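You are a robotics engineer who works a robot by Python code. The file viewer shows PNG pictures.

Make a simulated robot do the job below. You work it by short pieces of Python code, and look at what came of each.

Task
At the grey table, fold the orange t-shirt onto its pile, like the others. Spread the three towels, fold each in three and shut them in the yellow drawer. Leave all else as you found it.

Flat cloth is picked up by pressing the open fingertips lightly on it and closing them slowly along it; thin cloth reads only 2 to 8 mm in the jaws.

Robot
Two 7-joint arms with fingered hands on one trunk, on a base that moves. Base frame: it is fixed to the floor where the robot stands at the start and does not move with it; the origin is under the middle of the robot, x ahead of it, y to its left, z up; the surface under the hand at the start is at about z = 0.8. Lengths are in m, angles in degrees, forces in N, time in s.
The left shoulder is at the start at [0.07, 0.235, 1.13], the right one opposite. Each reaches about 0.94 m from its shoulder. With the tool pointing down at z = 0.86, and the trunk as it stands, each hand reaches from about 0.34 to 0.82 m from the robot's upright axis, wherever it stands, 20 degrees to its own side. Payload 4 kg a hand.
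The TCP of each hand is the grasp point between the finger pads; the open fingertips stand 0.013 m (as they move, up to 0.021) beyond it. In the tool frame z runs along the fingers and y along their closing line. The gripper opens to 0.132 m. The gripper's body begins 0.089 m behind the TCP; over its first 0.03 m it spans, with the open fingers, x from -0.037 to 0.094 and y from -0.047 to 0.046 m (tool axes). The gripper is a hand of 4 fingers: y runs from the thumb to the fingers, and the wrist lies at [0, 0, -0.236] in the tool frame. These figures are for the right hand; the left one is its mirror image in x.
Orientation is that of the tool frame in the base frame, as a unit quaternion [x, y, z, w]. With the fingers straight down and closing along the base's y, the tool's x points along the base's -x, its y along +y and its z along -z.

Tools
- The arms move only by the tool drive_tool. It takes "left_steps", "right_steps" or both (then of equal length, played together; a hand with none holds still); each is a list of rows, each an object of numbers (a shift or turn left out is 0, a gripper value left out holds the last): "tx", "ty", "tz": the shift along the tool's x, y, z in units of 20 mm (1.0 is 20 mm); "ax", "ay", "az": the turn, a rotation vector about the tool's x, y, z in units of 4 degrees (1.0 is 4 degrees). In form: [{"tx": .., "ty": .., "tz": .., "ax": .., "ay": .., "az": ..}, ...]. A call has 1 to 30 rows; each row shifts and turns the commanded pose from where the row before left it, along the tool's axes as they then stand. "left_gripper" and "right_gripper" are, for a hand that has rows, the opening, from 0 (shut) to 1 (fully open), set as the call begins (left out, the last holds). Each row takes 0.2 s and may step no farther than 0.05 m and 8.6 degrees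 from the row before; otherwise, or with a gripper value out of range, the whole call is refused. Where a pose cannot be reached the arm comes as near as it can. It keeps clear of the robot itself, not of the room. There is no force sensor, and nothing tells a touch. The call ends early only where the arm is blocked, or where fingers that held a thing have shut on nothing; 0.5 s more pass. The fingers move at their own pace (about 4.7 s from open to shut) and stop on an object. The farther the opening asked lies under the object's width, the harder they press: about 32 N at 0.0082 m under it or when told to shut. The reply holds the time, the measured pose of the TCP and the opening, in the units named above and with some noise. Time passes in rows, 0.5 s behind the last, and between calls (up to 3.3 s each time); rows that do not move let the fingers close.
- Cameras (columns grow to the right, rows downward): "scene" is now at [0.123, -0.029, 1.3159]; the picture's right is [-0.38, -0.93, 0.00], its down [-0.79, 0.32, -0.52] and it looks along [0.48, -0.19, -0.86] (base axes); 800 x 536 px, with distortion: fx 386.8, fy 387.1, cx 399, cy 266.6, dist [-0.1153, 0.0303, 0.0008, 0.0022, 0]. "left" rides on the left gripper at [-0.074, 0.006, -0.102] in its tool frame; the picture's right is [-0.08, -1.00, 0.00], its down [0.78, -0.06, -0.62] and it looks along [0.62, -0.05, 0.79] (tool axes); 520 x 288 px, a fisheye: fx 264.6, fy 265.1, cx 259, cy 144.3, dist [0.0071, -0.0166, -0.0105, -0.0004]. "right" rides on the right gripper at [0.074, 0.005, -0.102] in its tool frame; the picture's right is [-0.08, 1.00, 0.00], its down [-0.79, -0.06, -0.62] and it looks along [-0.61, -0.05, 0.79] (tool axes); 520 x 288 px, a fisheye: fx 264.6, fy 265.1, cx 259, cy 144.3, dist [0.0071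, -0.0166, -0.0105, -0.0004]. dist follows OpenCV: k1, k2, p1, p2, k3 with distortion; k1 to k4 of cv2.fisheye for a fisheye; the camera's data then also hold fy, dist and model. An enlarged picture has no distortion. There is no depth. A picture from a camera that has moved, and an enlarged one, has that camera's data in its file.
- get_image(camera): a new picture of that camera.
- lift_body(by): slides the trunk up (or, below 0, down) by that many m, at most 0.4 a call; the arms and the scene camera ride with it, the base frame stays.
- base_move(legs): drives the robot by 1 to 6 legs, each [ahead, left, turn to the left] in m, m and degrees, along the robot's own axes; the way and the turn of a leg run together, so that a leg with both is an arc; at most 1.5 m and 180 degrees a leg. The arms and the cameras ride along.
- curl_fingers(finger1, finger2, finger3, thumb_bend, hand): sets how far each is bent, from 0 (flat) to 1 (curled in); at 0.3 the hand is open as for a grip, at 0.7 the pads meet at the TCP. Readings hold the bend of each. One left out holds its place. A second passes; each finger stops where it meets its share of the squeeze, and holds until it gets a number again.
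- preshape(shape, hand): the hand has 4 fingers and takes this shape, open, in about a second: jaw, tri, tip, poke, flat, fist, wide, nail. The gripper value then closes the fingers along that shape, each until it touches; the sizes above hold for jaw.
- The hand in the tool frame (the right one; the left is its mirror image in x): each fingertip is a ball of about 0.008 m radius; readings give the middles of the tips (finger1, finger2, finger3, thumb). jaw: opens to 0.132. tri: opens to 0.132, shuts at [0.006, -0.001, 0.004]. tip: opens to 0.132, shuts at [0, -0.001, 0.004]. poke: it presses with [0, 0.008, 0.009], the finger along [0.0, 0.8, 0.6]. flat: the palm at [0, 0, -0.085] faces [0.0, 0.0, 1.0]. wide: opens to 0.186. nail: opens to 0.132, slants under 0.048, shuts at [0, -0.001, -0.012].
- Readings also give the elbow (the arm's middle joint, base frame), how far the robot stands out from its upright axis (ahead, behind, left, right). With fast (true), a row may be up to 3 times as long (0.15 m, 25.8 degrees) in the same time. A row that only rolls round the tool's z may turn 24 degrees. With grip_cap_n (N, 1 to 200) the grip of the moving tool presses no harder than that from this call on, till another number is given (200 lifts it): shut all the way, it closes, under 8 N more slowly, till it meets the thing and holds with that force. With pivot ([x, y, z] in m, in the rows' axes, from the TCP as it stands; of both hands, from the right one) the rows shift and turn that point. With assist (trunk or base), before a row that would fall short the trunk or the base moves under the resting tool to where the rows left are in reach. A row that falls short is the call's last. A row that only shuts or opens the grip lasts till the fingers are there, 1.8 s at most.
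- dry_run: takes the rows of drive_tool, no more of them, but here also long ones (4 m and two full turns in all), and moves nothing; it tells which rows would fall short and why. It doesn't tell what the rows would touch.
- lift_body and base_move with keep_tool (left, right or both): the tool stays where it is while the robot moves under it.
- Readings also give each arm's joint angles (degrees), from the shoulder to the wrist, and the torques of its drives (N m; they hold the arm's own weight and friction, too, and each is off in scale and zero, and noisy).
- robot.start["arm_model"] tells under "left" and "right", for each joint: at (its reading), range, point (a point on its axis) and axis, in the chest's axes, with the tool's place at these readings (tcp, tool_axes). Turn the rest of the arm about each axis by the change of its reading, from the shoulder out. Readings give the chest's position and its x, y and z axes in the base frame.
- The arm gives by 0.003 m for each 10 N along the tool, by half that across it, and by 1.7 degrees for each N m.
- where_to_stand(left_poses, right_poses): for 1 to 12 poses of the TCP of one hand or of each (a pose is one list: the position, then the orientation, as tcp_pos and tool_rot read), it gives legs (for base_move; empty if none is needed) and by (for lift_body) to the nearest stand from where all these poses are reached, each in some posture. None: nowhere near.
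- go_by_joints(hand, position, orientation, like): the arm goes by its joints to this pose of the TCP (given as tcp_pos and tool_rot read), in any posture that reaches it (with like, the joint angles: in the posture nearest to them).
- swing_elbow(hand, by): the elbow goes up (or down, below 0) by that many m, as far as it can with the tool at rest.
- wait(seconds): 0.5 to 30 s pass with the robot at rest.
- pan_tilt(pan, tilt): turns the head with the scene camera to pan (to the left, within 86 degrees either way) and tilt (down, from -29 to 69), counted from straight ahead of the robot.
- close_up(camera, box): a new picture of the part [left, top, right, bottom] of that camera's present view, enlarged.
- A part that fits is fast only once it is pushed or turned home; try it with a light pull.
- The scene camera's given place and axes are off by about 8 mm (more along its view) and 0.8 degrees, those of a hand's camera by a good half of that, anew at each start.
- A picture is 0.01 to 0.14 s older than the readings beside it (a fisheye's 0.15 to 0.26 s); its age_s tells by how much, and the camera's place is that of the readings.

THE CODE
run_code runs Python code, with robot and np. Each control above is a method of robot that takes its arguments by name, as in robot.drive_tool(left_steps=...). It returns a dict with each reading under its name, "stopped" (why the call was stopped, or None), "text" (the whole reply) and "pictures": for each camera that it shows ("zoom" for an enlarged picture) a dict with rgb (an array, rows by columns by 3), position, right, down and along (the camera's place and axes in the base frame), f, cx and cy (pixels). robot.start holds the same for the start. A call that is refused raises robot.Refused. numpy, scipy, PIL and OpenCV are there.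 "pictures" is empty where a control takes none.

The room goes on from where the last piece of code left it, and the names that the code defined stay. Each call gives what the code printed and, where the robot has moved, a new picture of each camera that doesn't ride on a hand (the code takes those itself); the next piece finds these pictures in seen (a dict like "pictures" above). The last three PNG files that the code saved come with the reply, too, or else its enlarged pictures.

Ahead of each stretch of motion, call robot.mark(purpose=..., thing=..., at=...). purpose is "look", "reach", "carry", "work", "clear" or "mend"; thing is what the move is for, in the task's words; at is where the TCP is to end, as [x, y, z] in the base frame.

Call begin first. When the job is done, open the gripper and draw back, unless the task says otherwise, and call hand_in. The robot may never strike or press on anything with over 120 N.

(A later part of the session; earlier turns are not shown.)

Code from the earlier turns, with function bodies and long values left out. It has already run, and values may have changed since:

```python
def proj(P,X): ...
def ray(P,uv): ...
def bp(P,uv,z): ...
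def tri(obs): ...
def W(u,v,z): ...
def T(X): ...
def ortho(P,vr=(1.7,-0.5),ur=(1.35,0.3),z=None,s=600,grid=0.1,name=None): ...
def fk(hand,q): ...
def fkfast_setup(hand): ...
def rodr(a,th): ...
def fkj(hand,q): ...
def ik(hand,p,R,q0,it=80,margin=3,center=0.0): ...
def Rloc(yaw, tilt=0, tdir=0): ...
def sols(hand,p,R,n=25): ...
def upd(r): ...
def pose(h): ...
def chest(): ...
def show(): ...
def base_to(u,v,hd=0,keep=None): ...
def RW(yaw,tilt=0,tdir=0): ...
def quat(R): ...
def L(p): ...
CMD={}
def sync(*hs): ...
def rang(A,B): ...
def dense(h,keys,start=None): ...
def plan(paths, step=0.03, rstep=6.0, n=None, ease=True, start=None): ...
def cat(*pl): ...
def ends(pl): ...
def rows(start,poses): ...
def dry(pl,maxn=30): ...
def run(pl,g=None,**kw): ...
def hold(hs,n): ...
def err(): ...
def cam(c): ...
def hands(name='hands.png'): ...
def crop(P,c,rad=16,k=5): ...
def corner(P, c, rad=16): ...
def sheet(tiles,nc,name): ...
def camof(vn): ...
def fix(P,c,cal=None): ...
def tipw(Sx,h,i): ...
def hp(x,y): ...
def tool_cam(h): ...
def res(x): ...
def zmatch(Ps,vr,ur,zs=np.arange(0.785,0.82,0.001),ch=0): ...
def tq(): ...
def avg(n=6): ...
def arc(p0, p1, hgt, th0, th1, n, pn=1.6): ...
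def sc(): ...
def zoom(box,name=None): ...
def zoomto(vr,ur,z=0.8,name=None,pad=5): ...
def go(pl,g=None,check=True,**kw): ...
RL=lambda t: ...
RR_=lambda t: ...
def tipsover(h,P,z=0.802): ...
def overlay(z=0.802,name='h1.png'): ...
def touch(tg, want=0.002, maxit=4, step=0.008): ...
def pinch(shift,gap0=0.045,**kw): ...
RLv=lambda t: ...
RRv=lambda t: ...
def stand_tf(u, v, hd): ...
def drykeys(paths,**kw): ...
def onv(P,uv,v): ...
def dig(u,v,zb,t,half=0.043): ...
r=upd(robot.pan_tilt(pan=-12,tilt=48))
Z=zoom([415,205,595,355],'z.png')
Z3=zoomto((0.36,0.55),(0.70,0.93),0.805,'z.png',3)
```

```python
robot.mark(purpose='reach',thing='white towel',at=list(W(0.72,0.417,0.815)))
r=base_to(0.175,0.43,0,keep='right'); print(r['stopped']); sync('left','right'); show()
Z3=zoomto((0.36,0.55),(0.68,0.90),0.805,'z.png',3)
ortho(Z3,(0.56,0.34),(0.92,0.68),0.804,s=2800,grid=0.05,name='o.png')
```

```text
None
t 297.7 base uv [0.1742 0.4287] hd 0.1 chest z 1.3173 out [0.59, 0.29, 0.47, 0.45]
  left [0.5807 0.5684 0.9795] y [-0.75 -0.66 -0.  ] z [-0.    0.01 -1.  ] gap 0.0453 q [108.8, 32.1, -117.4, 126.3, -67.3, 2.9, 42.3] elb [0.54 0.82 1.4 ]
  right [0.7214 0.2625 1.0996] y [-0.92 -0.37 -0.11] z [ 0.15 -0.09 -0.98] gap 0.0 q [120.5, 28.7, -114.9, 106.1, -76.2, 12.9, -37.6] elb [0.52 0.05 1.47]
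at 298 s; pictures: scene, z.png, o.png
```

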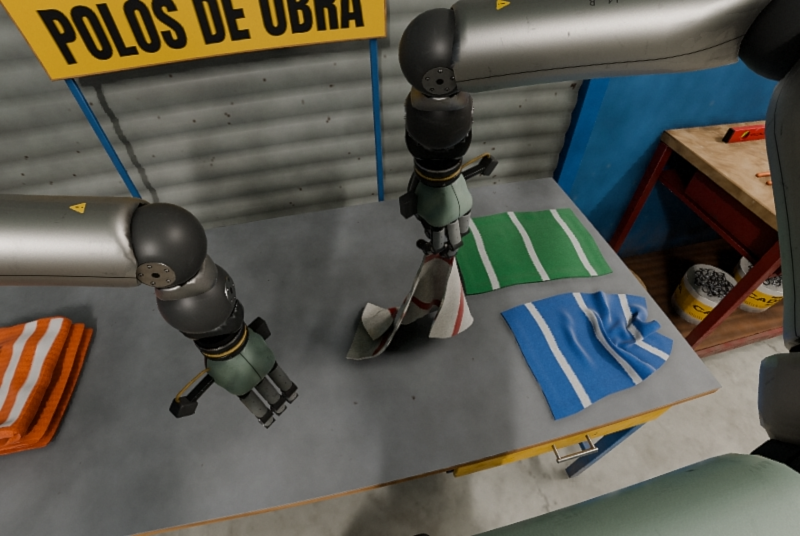

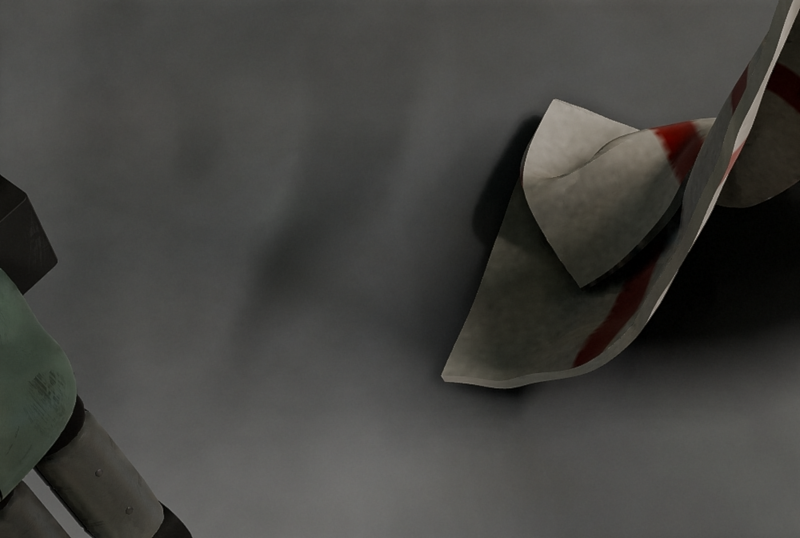

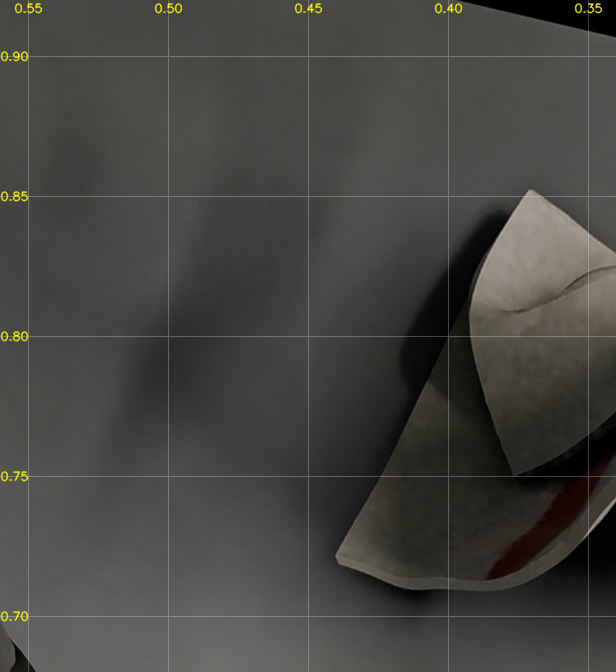

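```python
R=RW(158,2,338)
pl=plan({'left':[(W(0.69,0.46,0.90),RW(172)),(W(0.72,0.420,0.84),R)]},step=0.03,rstep=7)
go(pl,g={'left':0.04})
show(); err()
a,b=overlay(0.803,'h.png')
```

```text
t 301.0 base uv [0.1743 0.4289] hd 0.1 chest z 1.3169 out [0.62, 0.29, 0.3, 0.45]
  left [0.7204 0.42   0.8395] y [-0.93  0.37 -0.04] z [ 0.03 -0.01 -1.  ] gap 0.04 q [93.3, -1.8, -129.4, 76.0, -51.0, 10.0, -31.0] elb [0.59 0.63 1.32]
  right [0.7214 0.2622 1.0997] y [-0.92 -0.37 -0.11] z [ 0.15 -0.09 -0.98] gap 0.0 q [120.6, 28.8, -114.9, 106.2, -76.3, 12.9, -37.6] elb [0.52 0.05 1.47]
  err left [ 0.4 -0.  -0.5] 0.1 gap 0.04 tips [[-0.0235, 0.0277, 0.0056], [0.0008, 0.0282, 0.0053], [0.0236, 0.028, 0.0054], [-0.0001, -0.0305, 0.0038]]
  err right [ 0.  -0.3  0.1] 0.0 gap 0.0 tips [[0.0231, -0.0112, -0.0026], [0.0, 0.019, 0.0099], [-0.0235, -0.01, -0.0031], [-0.0001, 0.0028, -0.0023]]
at 301 s; pictures: scene, h.png
```

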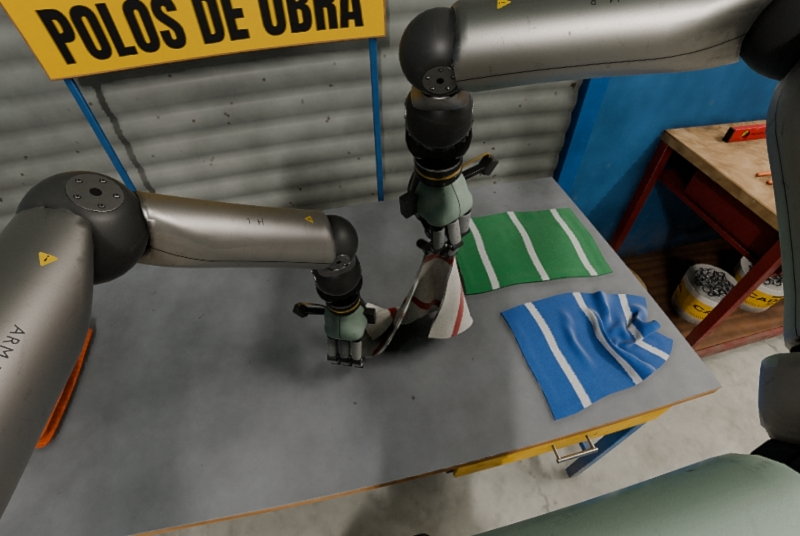

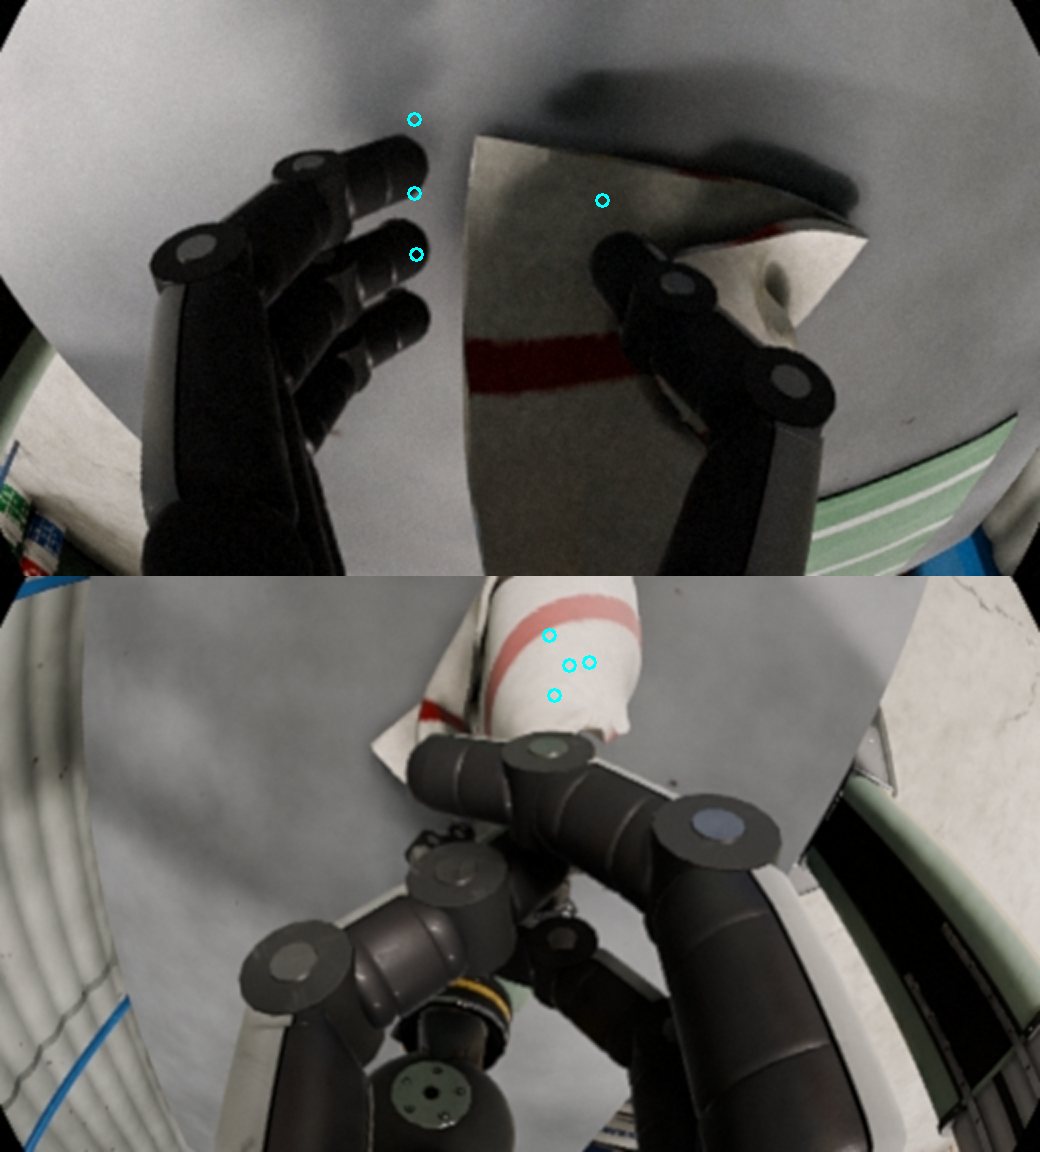

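```python
touch({'left':(0.7185,0.416,0.8125)},want=0.002)
d=np.array([np.cos(np.radians(338)),np.sin(np.radians(338))])*0.012
pinch({'left':(d[0],d[1],-0.0006)},gap0=0.036,grip_cap_n=15)
err()
a,b=hands('h.png')
```

```text
give {'left': (np.float64(0.1), np.float64(0.8126))}
  give {'left': (np.float64(2.9), np.float64(0.8124))}
  err left [ 0.6 -0.6  3.6] 0.3 gap 0.0037 tips [[-0.0229, 0.0044, 0.005], [-0.0004, 0.0073, 0.0058], [0.023, 0.0041, 0.0048], [-0.0004, -0.0167, 0.0029]]
  err right [-0.4 -0.4  0.1] 0.0 gap 0.0 tips [[0.0231, -0.0112, -0.0026], [0.0, 0.019, 0.0099], [-0.0235, -0.01, -0.0031], [-0.0001, 0.0028, -0.0023]]
at 306 s; pictures: scene, h.png
```

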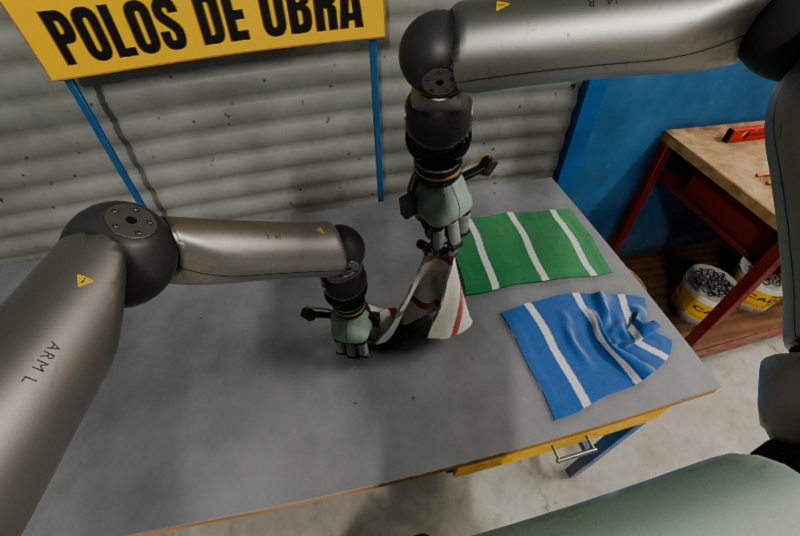

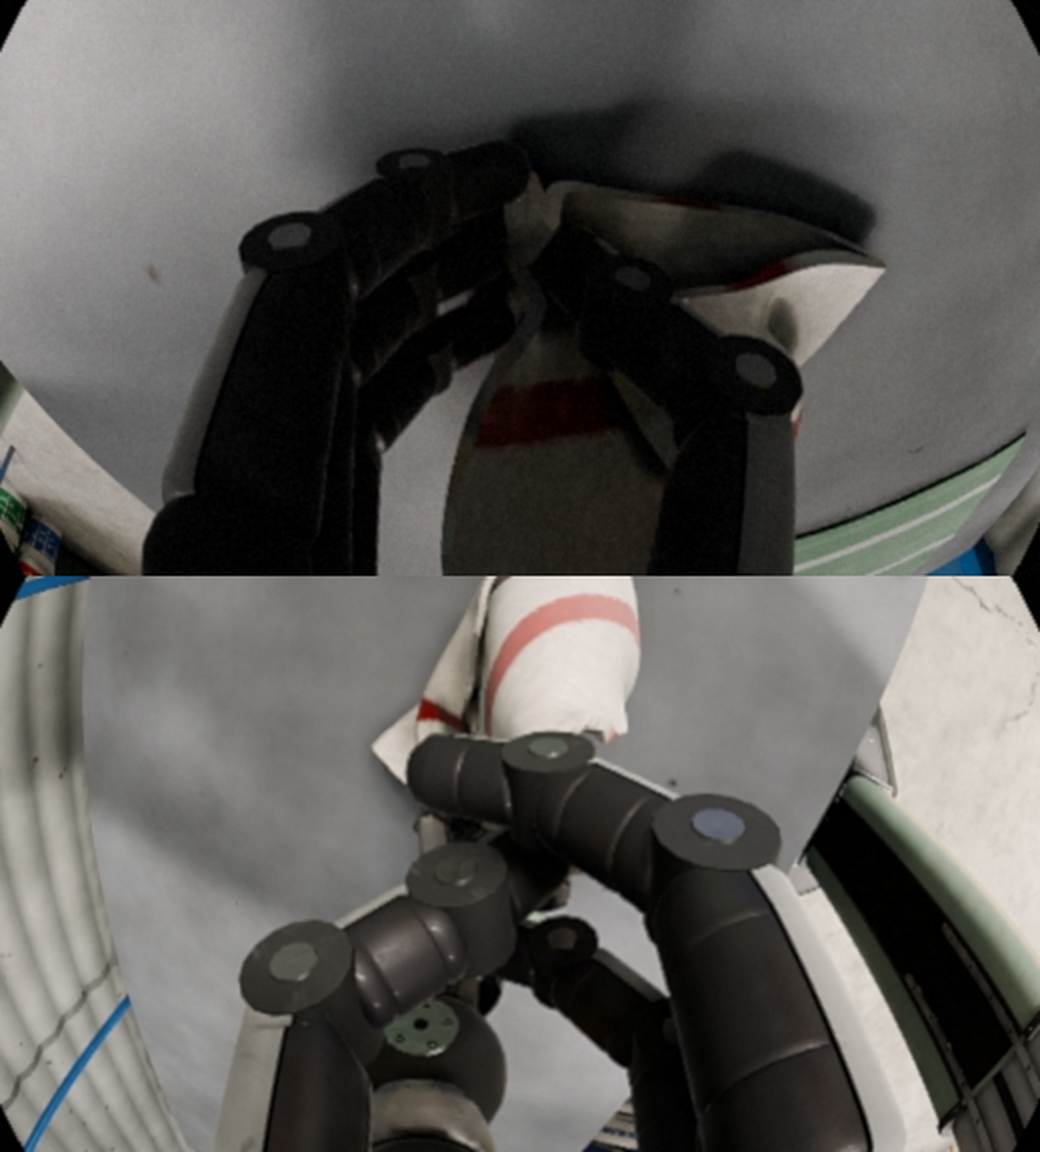

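```python
pr=T(CMD['right'][0]); pl0=T(CMD['left'][0])
KL=[];KR=[]
for f,ang,dist in [(0.12,-56,0.305),(0.35,-40,0.295),(0.65,-20,0.30),(1.0,0,0.31)]:
    r_=pr+(np.array([0.84,0.27,1.10])-pr)*f
    l_=r_+np.array([0.008*(1-f),dist*np.cos(np.radians(ang)),dist*np.sin(np.radians(ang))])
    KR.append((W(*r_),RW(202+23*f,10,-28+28*f))); KL.append((W(*l_),RW(158+12*f,2+8*f,338+22*f)))
robot.mark(purpose='work',thing='white towel',at=list(KL[-1][0]))
go(plan({'left':KL,'right':KR},step=0.03))
show(); err()
a,b=hands('h.png')
Z=zoom([150,100,520,360],'z.png')
```

```text
t 310.0 base uv [0.1743 0.4289] hd 0.1 chest z 1.3176 out [0.72, 0.29, 0.4, 0.41]
  left [0.8401 0.5793 1.1001] y [-0.97  0.18 -0.17] z [ 0.17 -0.   -0.99] gap 0.0 q [118.6, 17.9, -124.8, 78.1, -64.9, 23.1, -40.3] elb [0.55 0.75 1.46]
  right [0.8402 0.2708 1.1007] y [-0.7  -0.71 -0.12] z [ 0.18 -0.   -0.98] gap 0.0 q [118.5, 18.9, -124.4, 78.5, -65.7, 22.3, -75.7] elb [0.55 0.11 1.46]
  err left [ 0.1 -0.7  0.1] 0.4 gap 0.0 tips [[-0.0232, -0.0068, 0.0023], [-0.0005, 0.0089, 0.0075], [0.0229, -0.0056, 0.0019], [0.0002, -0.0112, 0.0021]]
  err right [0.2 0.8 0.7] 0.3 gap 0.0 tips [[0.0231, -0.0112, -0.0026], [0.0, 0.019, 0.0099], [-0.0235, -0.01, -0.0031], [-0.0001, 0.0028, -0.0023]]
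at 311 s; pictures: scene, h.png, z.png
```

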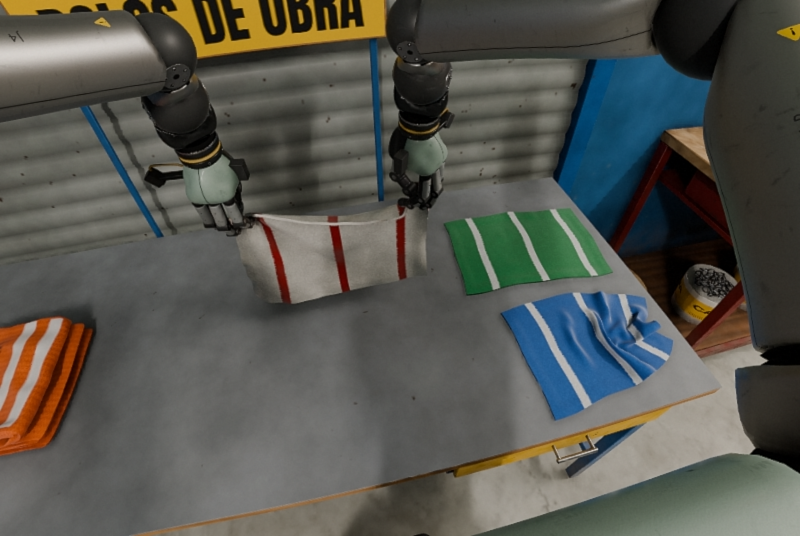

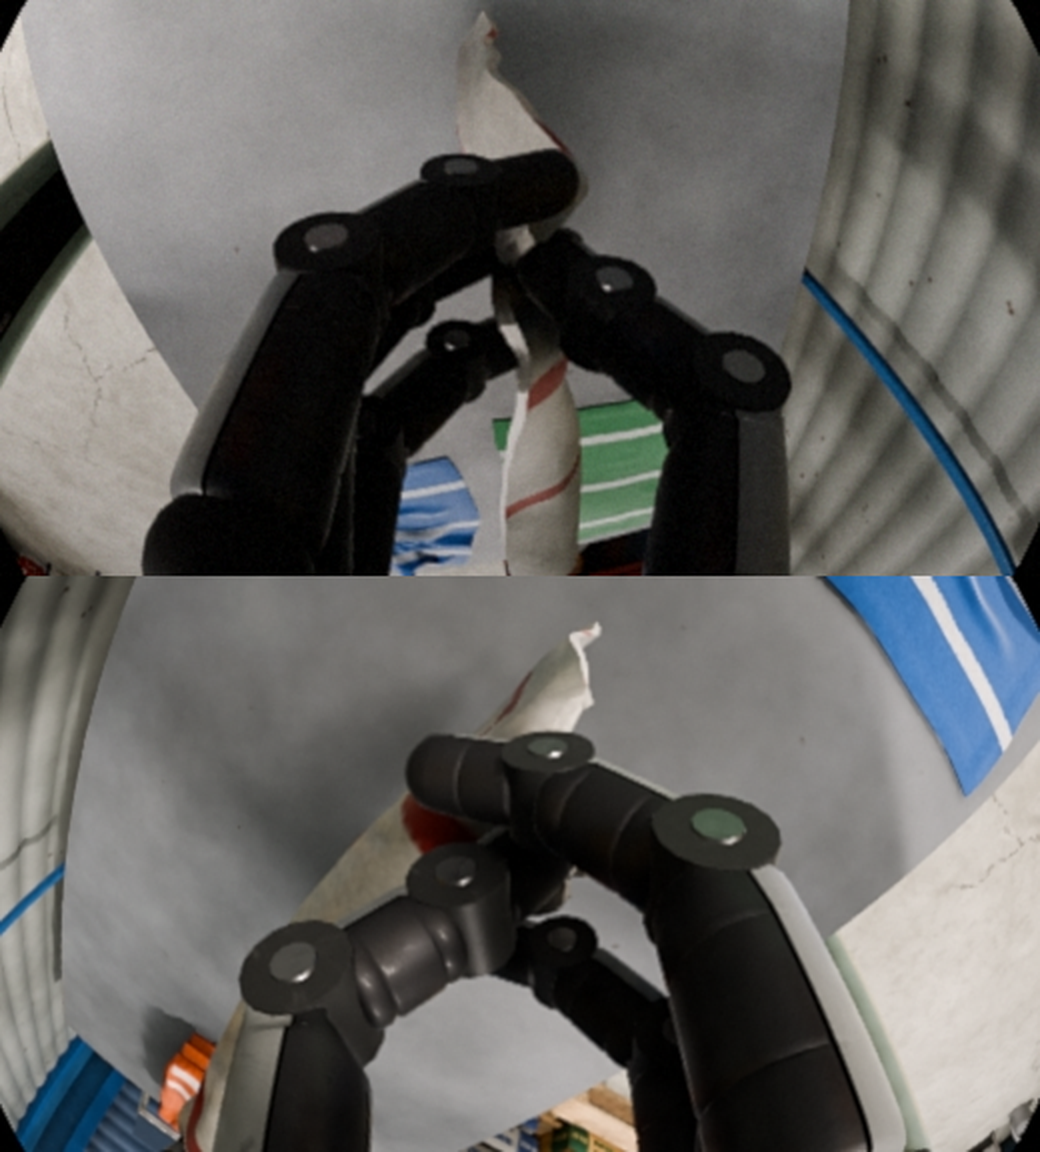

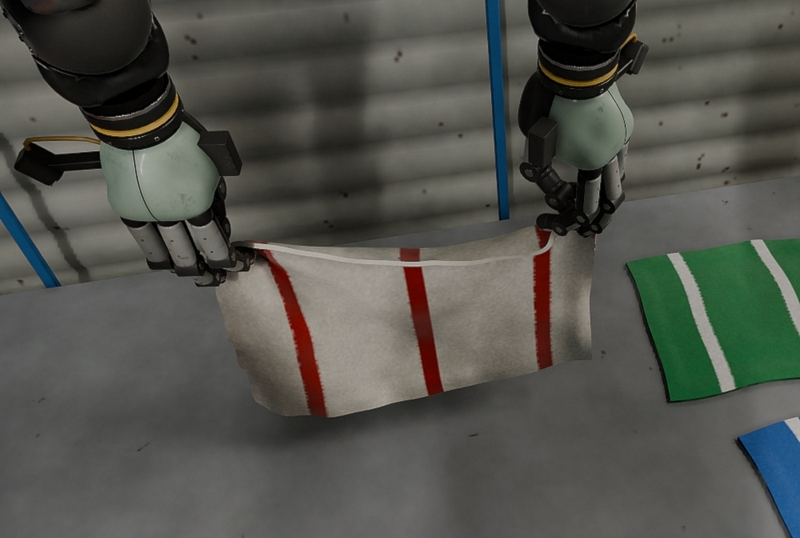

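```python
KL=[];KR=[]
for u,z,sp,t,yr in [(0.85,1.07,0.322,10,235),(0.835,1.035,0.327,9,240),(0.76,0.985,0.328,7,240),(0.68,0.915,0.328,4,240),(0.605,0.852,0.328,2,240),(0.57,0.824,0.328,0,240)]:
    KL.append((W(u,0.425+sp/2,z),RW(168,t,0))); KR.append((W(u-0.004,0.425-sp/2,z+0.002),RW(yr,t,0)))
robot.mark(purpose='work',thing='white towel',at=list(KL[-1][0]))
go(plan({'left':KL,'right':KR},step=0.022))
show(); err()
a,b=hands('h.png')
Z=zoomto((0.15,0.72),(0.5,0.86),0.805,'z.png',3)
```

```text
t 315.9 base uv [0.1743 0.4289] hd 0.1 chest z 1.3181 out [0.48, 0.29, 0.47, 0.48]
  left [0.5689 0.5863 0.8241] y [-0.98  0.21  0.  ] z [-0. -0. -1.] gap 0.0 q [89.2, 31.1, -126.0, 114.9, -56.3, -15.2, -22.6] elb [0.55 0.82 1.3 ]
  right [0.5656 0.2622 0.8262] y [-0.5  -0.87 -0.  ] z [ 0. -0. -1.] gap 0.0 q [89.0, 33.1, -125.7, 116.4, -56.9, -16.4, -71.3] elb [0.55 0.02 1.29]
  err left [-1.1 -2.7  0.1] 0.1 gap 0.0 tips [[-0.0232, -0.0068, 0.0023], [0.0003, 0.0103, 0.0071], [0.0229, -0.0056, 0.0019], [0.0002, -0.0112, 0.0021]]
  err right [-0.4  1.2  0.2] 0.2 gap 0.0 tips [[0.0231, -0.0112, -0.0026], [0.0, 0.019, 0.0099], [-0.0232, -0.0113, -0.0022], [0.0002, 0.0042, -0.0026]]
at 316 s; pictures: scene, h.png, z.png
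```

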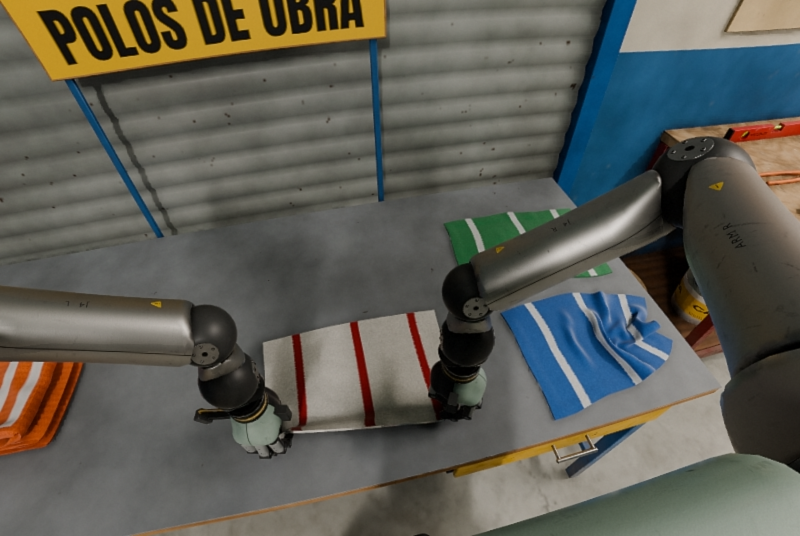

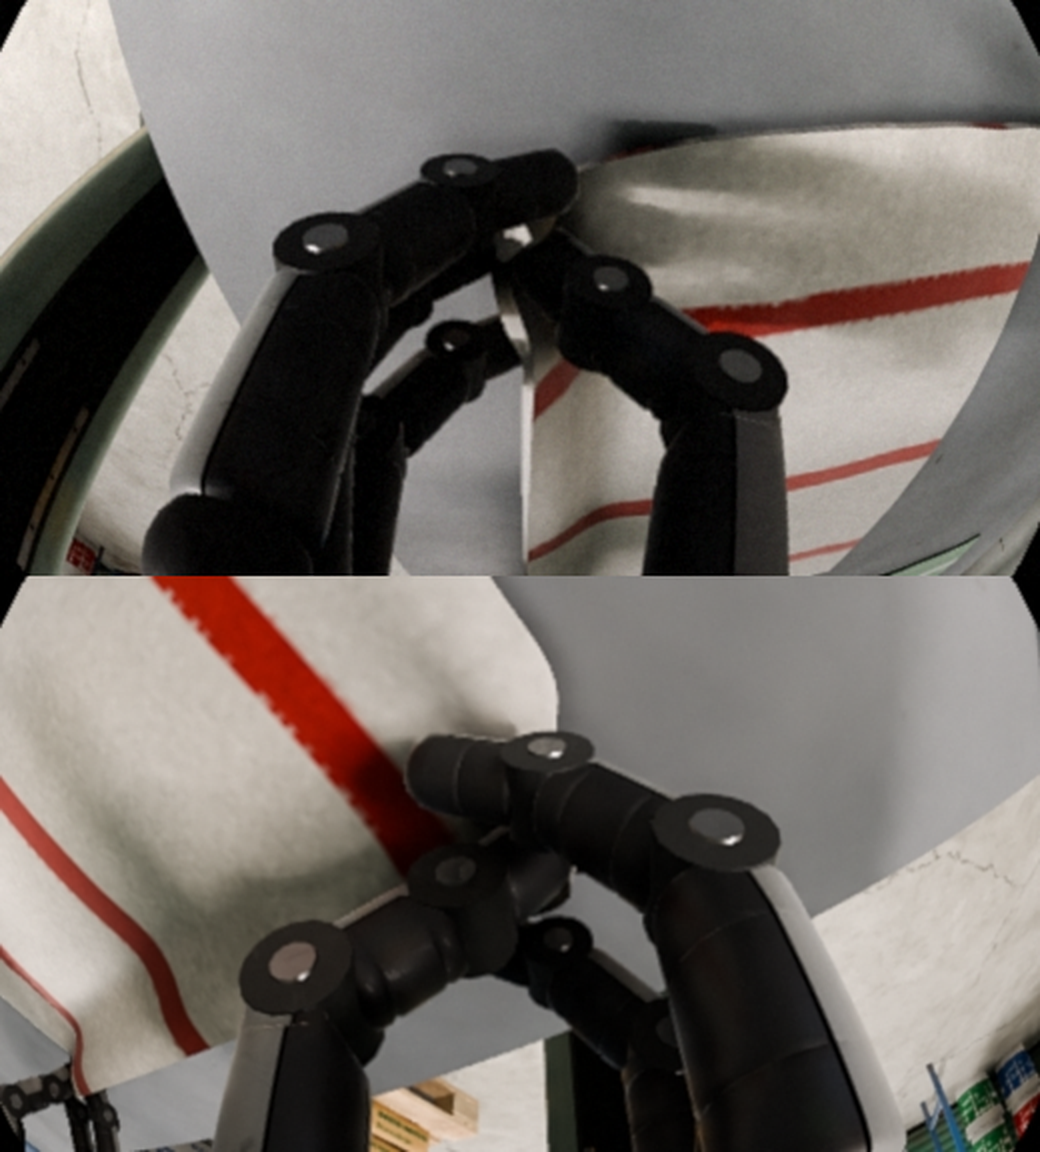

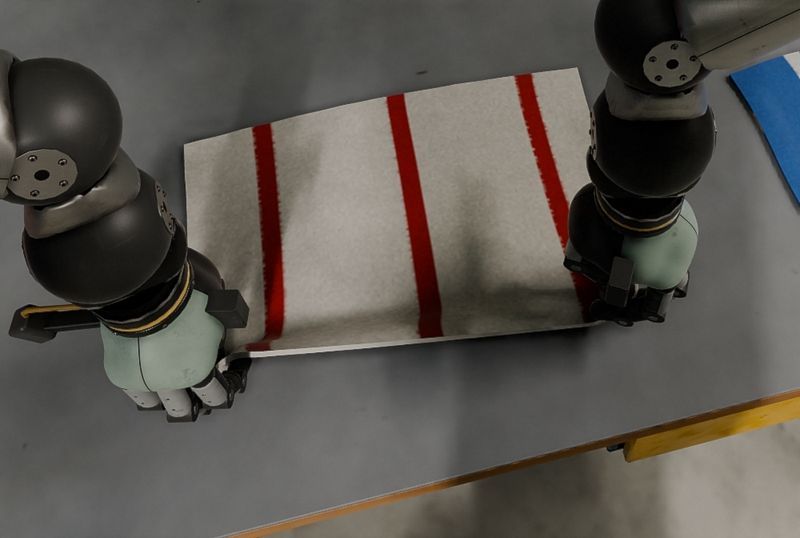

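```python
def hd(a): return np.array([np.cos(np.radians(a)),np.sin(np.radians(a)),0.])
l=T(CMD['left'][0]); r_=T(CMD['right'][0])
robot.mark(purpose='clear',thing='white towel',at=list(W(0.53,0.62,0.90)))
p1=plan({'left':[W(*(l+hd(168)*0.005+[0,-0.003,-0.005]))],'right':[W(*(r_+hd(240)*0.005+[0,0.002,-0.004]))]},n=5,ease=False)
l1=T(p1['left'][-1][0]); r1=T(p1['right'][-1][0])
p2=plan({'left':[W(*(l1+hd(165)*0.05)),W(*(l1+hd(160)*0.065+[0,0,0.03])),W(*(l1+hd(160)*0.06+[0,0,0.11]))],
         'right':[W(*(r1+hd(245)*0.05)),W(*(r1+hd(245)*0.065+[0,0,0.03])),W(*(r1+hd(245)*0.06+[0,0,0.11]))]},step=0.018,start=ends(p1),ease=False)
go(cat(p1,p2),g={'left':0.035,'right':0.035})
show()
Z=zoomto((0.15,0.72),(0.5,0.86),0.805,'z.png',3)
ortho(Z,(0.72,0.15),(0.86,0.48),0.804,s=1600,grid=0.05,name='o.png')
a,b=hands('h.png')
```

```text
t 319.5 base uv [0.1743 0.4289] hd 0.1 chest z 1.3174 out [0.45, 0.29, 0.52, 0.56]
  left [0.5087 0.6064 0.9292] y [-0.98  0.21  0.  ] z [-0. -0. -1.] gap 0.036 q [98.7, 40.5, -118.2, 137.2, -69.5, -11.6, -8.9] elb [0.52 0.87 1.35]
  right [0.5377 0.2039 0.9317] y [-0.5  -0.87  0.  ] z [-0.  0. -1.] gap 0.036 q [101.6, 49.5, -120.5, 133.5, -68.9, -9.2, -69.8] elb [ 0.49 -0.05  1.35]
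at 319 s; pictures: scene, z.png, o.png, h.png
```

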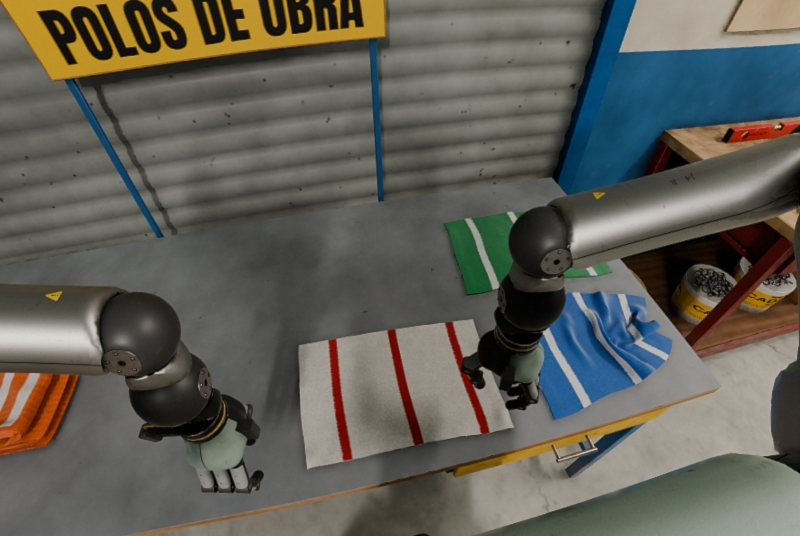

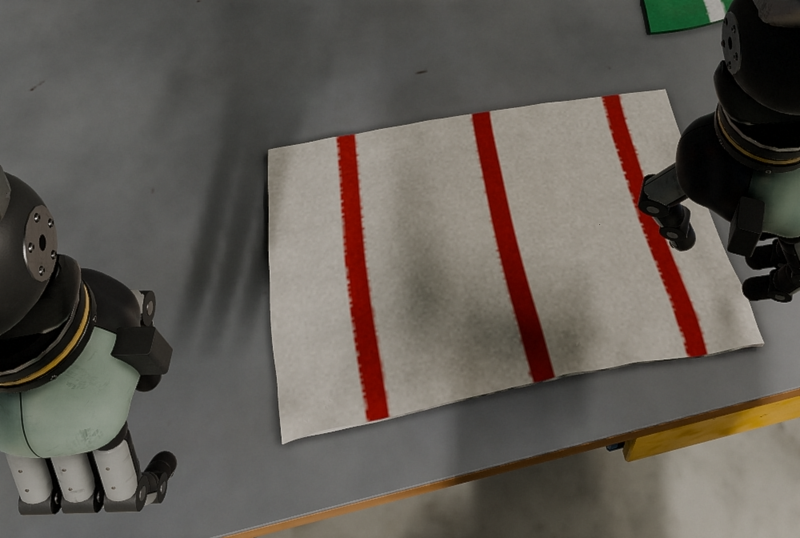

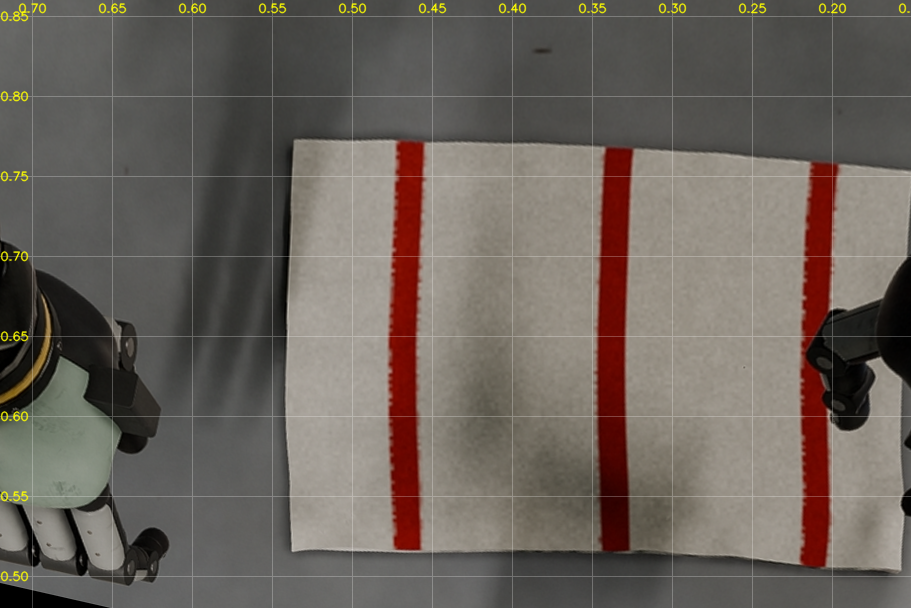

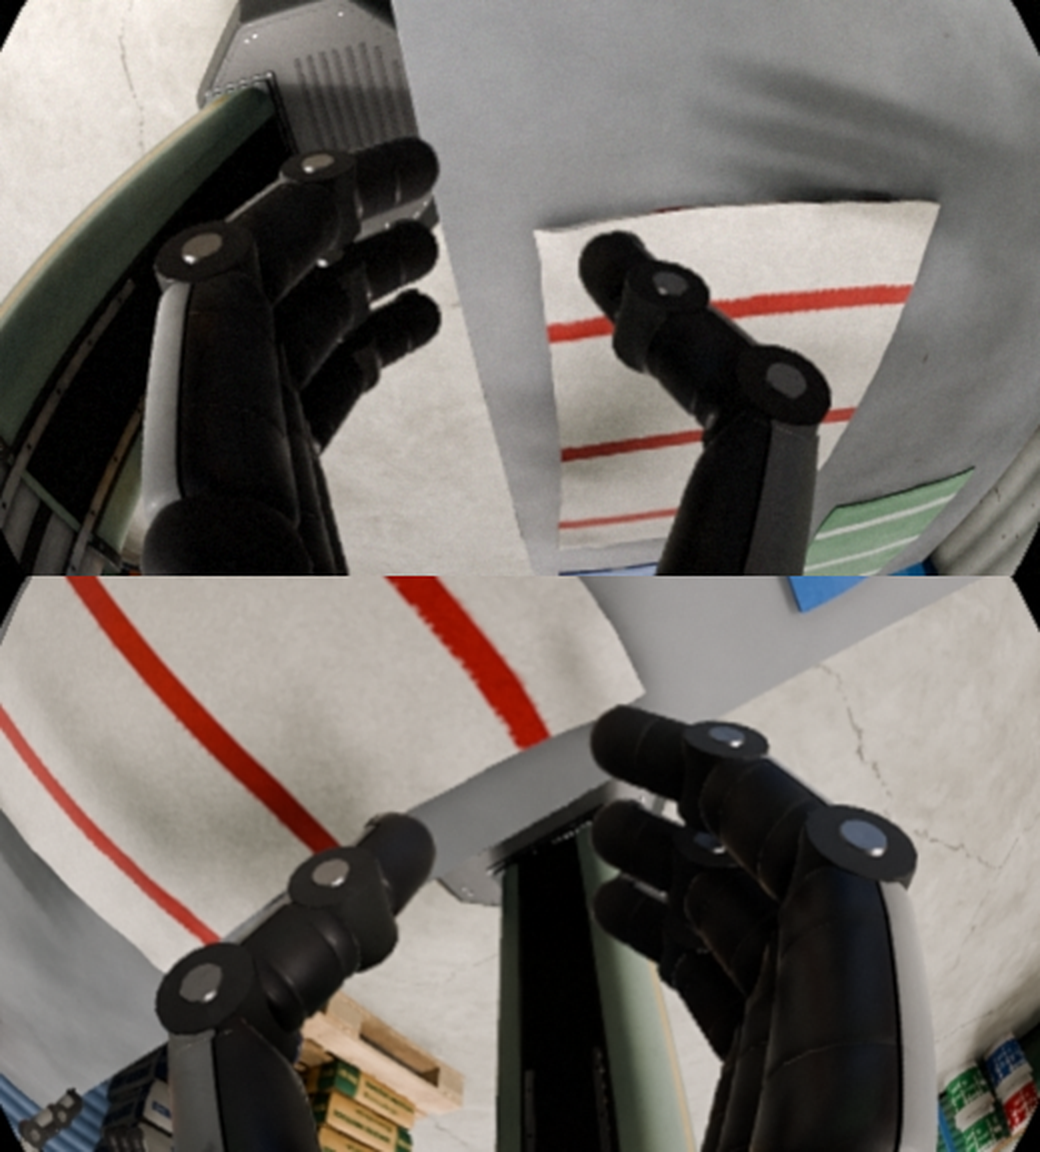

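```python
robot.mark(purpose='reach',thing='blue towel',at=list(W(0.47,0.10,0.93)))
r=base_to(0.13,-0.075,0); print(r['stopped']); sync('left','right'); show()
r=upd(robot.pan_tilt(pan=0,tilt=52))
Z=zoomto((-0.36,0.2),(0.44,0.86),0.805,'z.png',3)
ortho(Z,(0.2,-0.36),(0.88,0.44),0.804,s=1600,grid=0.05,name='o.png')
a,b=hands('h.png')
```

```text
None
t 322.6 base uv [ 0.1285 -0.0813] hd 0.1 chest z 1.3176 out [0.45, 0.29, 0.52, 0.56]
  left [0.4633 0.1007 0.9285] y [-0.98  0.21  0.  ] z [-0. -0. -1.] gap 0.036 q [98.7, 40.4, -118.2, 137.3, -69.5, -11.7, -8.8] elb [0.48 0.36 1.35]
  right [ 0.4929 -0.302   0.9322] y [-0.5  -0.87  0.  ] z [-0.  0. -1.] gap 0.036 q [101.6, 49.5, -120.5, 133.4, -68.9, -9.1, -69.8] elb [ 0.44 -0.56  1.35]
at 324 s; pictures: scene, z.png, o.png, h.png
```

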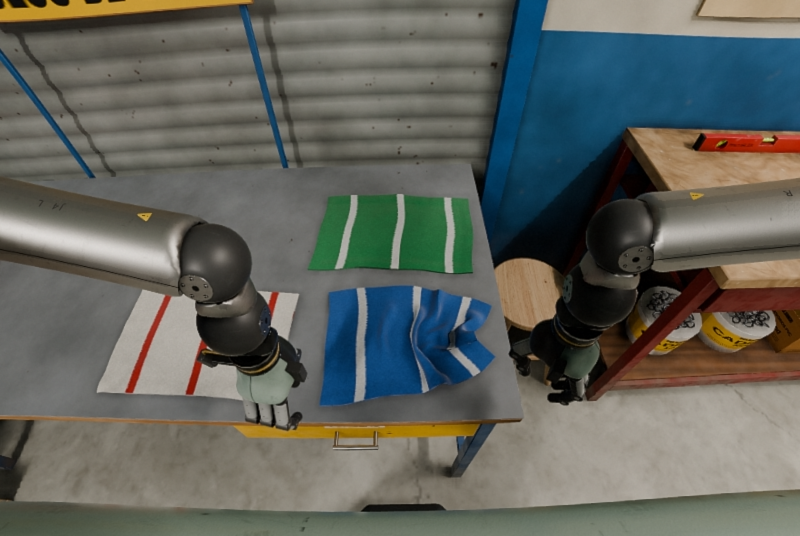

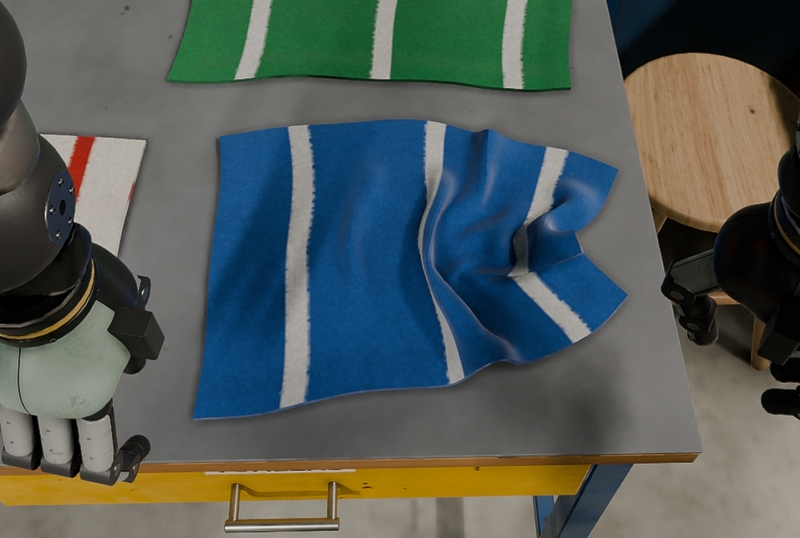

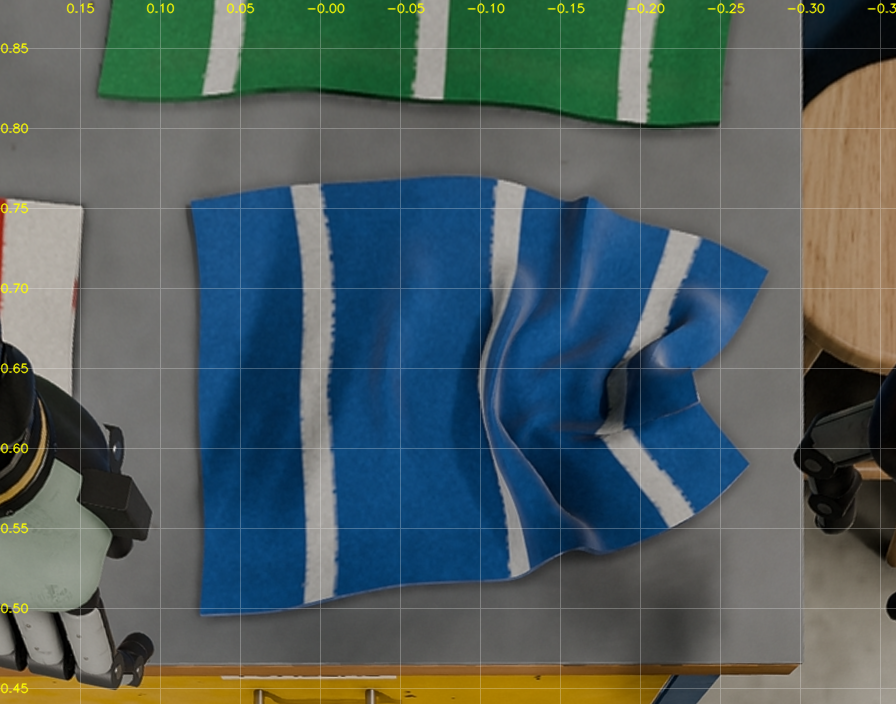

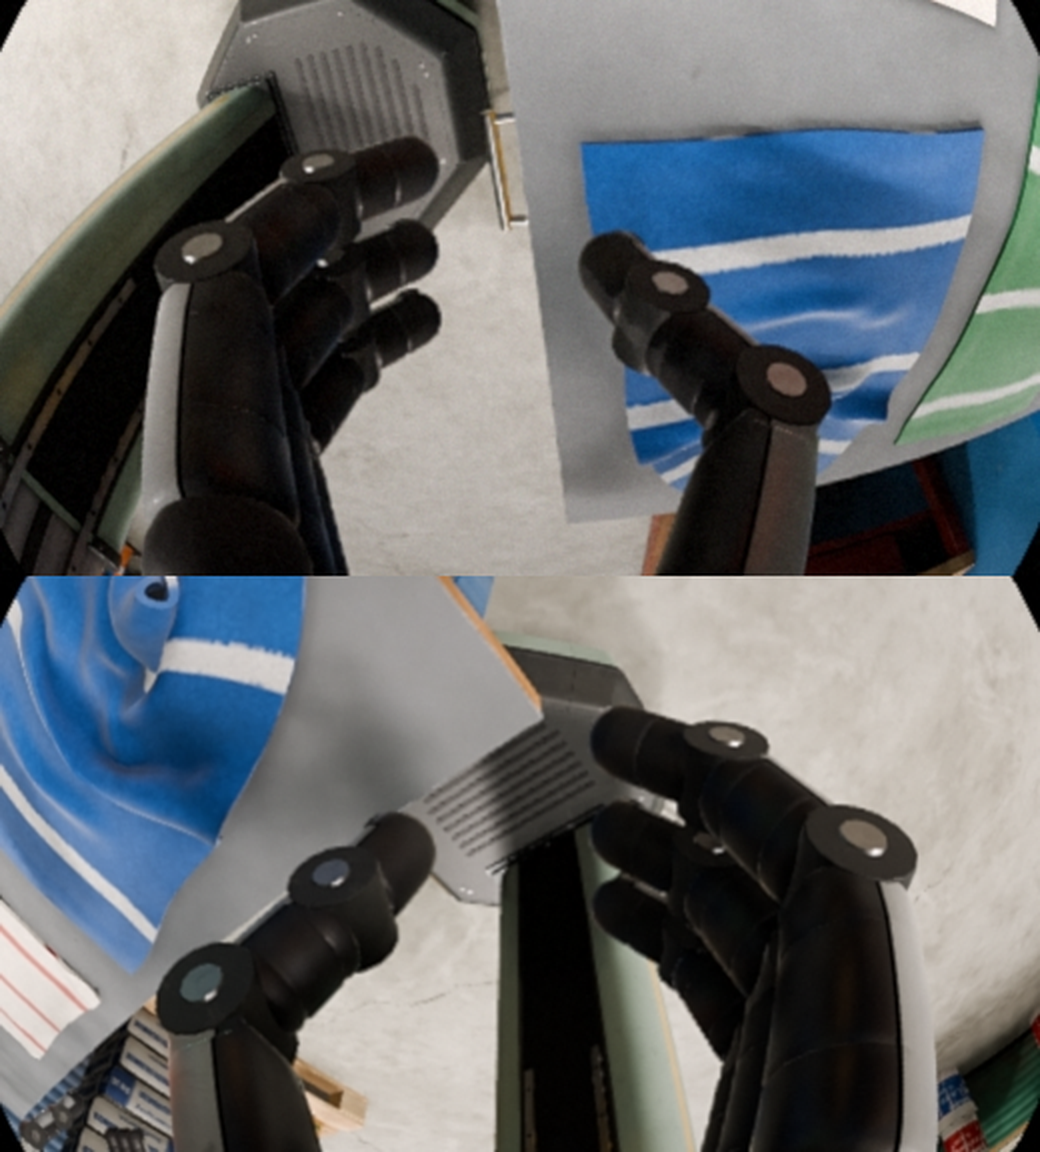

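```python
def rk(e,out,bite=0.032,half=0.028):
    # TCP (u,v) for a rake over edge point e, outward heading out
    return np.array(e)+hd(out)[:2]*(half-bite)
tl=rk((0.497,0.053),183,0.034); tr=rk((0.5756,-0.2504),221,0.031)
RL_=RW(183,2,3); RRt=RW(221,2,41)
robot.mark(purpose='reach',thing='blue towel',at=list(W(*tl,0.815)))
go(plan({'left':[(W(tl[0]-0.008,tl[1]+0.01,0.885),RW(180)),(W(*tl,0.84),RL_)],'right':[(W(tr[0]-0.015,tr[1]-0.01,0.89),RW(225)),(W(*tr,0.845),RRt)]},step=0.03),grip_cap_n=15)
show()
a,b=overlay(0.803,'h.png')
```

```text
t 325.5 base uv [ 0.1284 -0.0816] hd 0.1 chest z 1.3185 out [0.52, 0.29, 0.46, 0.49]
  left [0.5032 0.0516 0.8402] y [-1.   -0.05 -0.03] z [ 0.03  0.01 -1.  ] gap 0.036 q [86.0, 29.0, -119.6, 119.6, -63.9, -20.1, 0.2] elb [0.51 0.3  1.28]
  right [ 0.5779 -0.2505  0.8441] y [-0.75 -0.66 -0.03] z [ 0.02  0.02 -1.  ] gap 0.036 q [88.8, 35.4, -119.5, 109.2, -59.8, -11.5, -60.2] elb [ 0.5  -0.49  1.3 ]
at 326 s; pictures: scene, h.png
```

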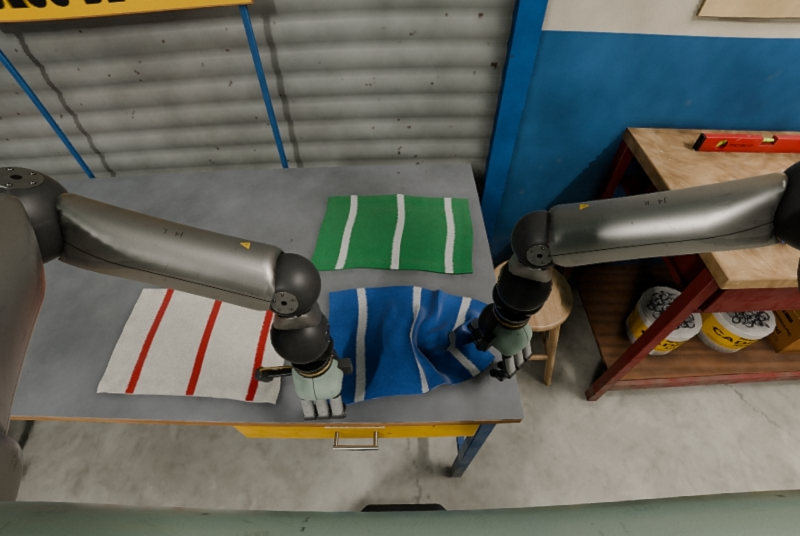

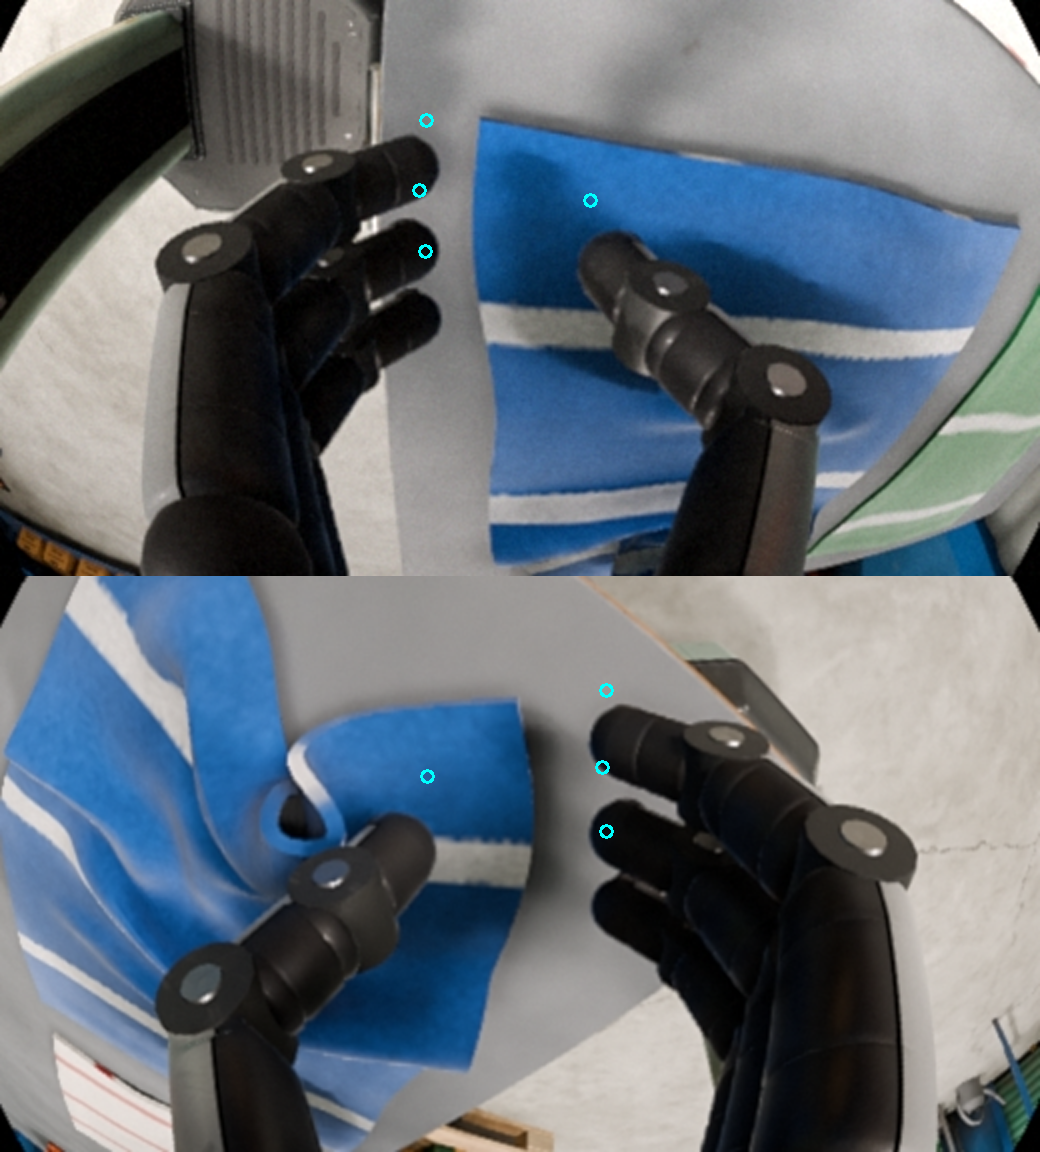

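```python
tr2=tr+hd(41)[:2]*0.002
touch({'left':(tl[0],tl[1],0.8105),'right':(tr2[0],tr2[1],0.8135)},want=0.002)
pinch({'left':tuple(hd(3)*0.011+[0,0,-0.0004]),'right':tuple(hd(41)*0.011+[0,0,-0.0004])},gap0=0.033,grip_cap_n=15)
err()
a,b=hands('h.png')
```

```text
give {'left': (np.float64(2.8), np.float64(0.8133)), 'right': (np.float64(3.8), np.float64(0.8173))}
  err left [-0.6 -1.9  3.6] 0.3 gap 0.0009 tips [[-0.0231, 0.0016, 0.0058], [0.0005, 0.0042, 0.0057], [0.023, 0.0043, 0.0058], [0.0001, -0.0161, 0.0044]]
  err right [ 0.7 -0.8  4.1] 0.5 gap 0.0053 tips [[0.0238, 0.0053, 0.0061], [-0.0003, 0.0063, 0.0057], [-0.0222, 0.0076, 0.0045], [0.0, -0.0161, 0.0032]]
at 329 s; pictures: scene, h.png
```

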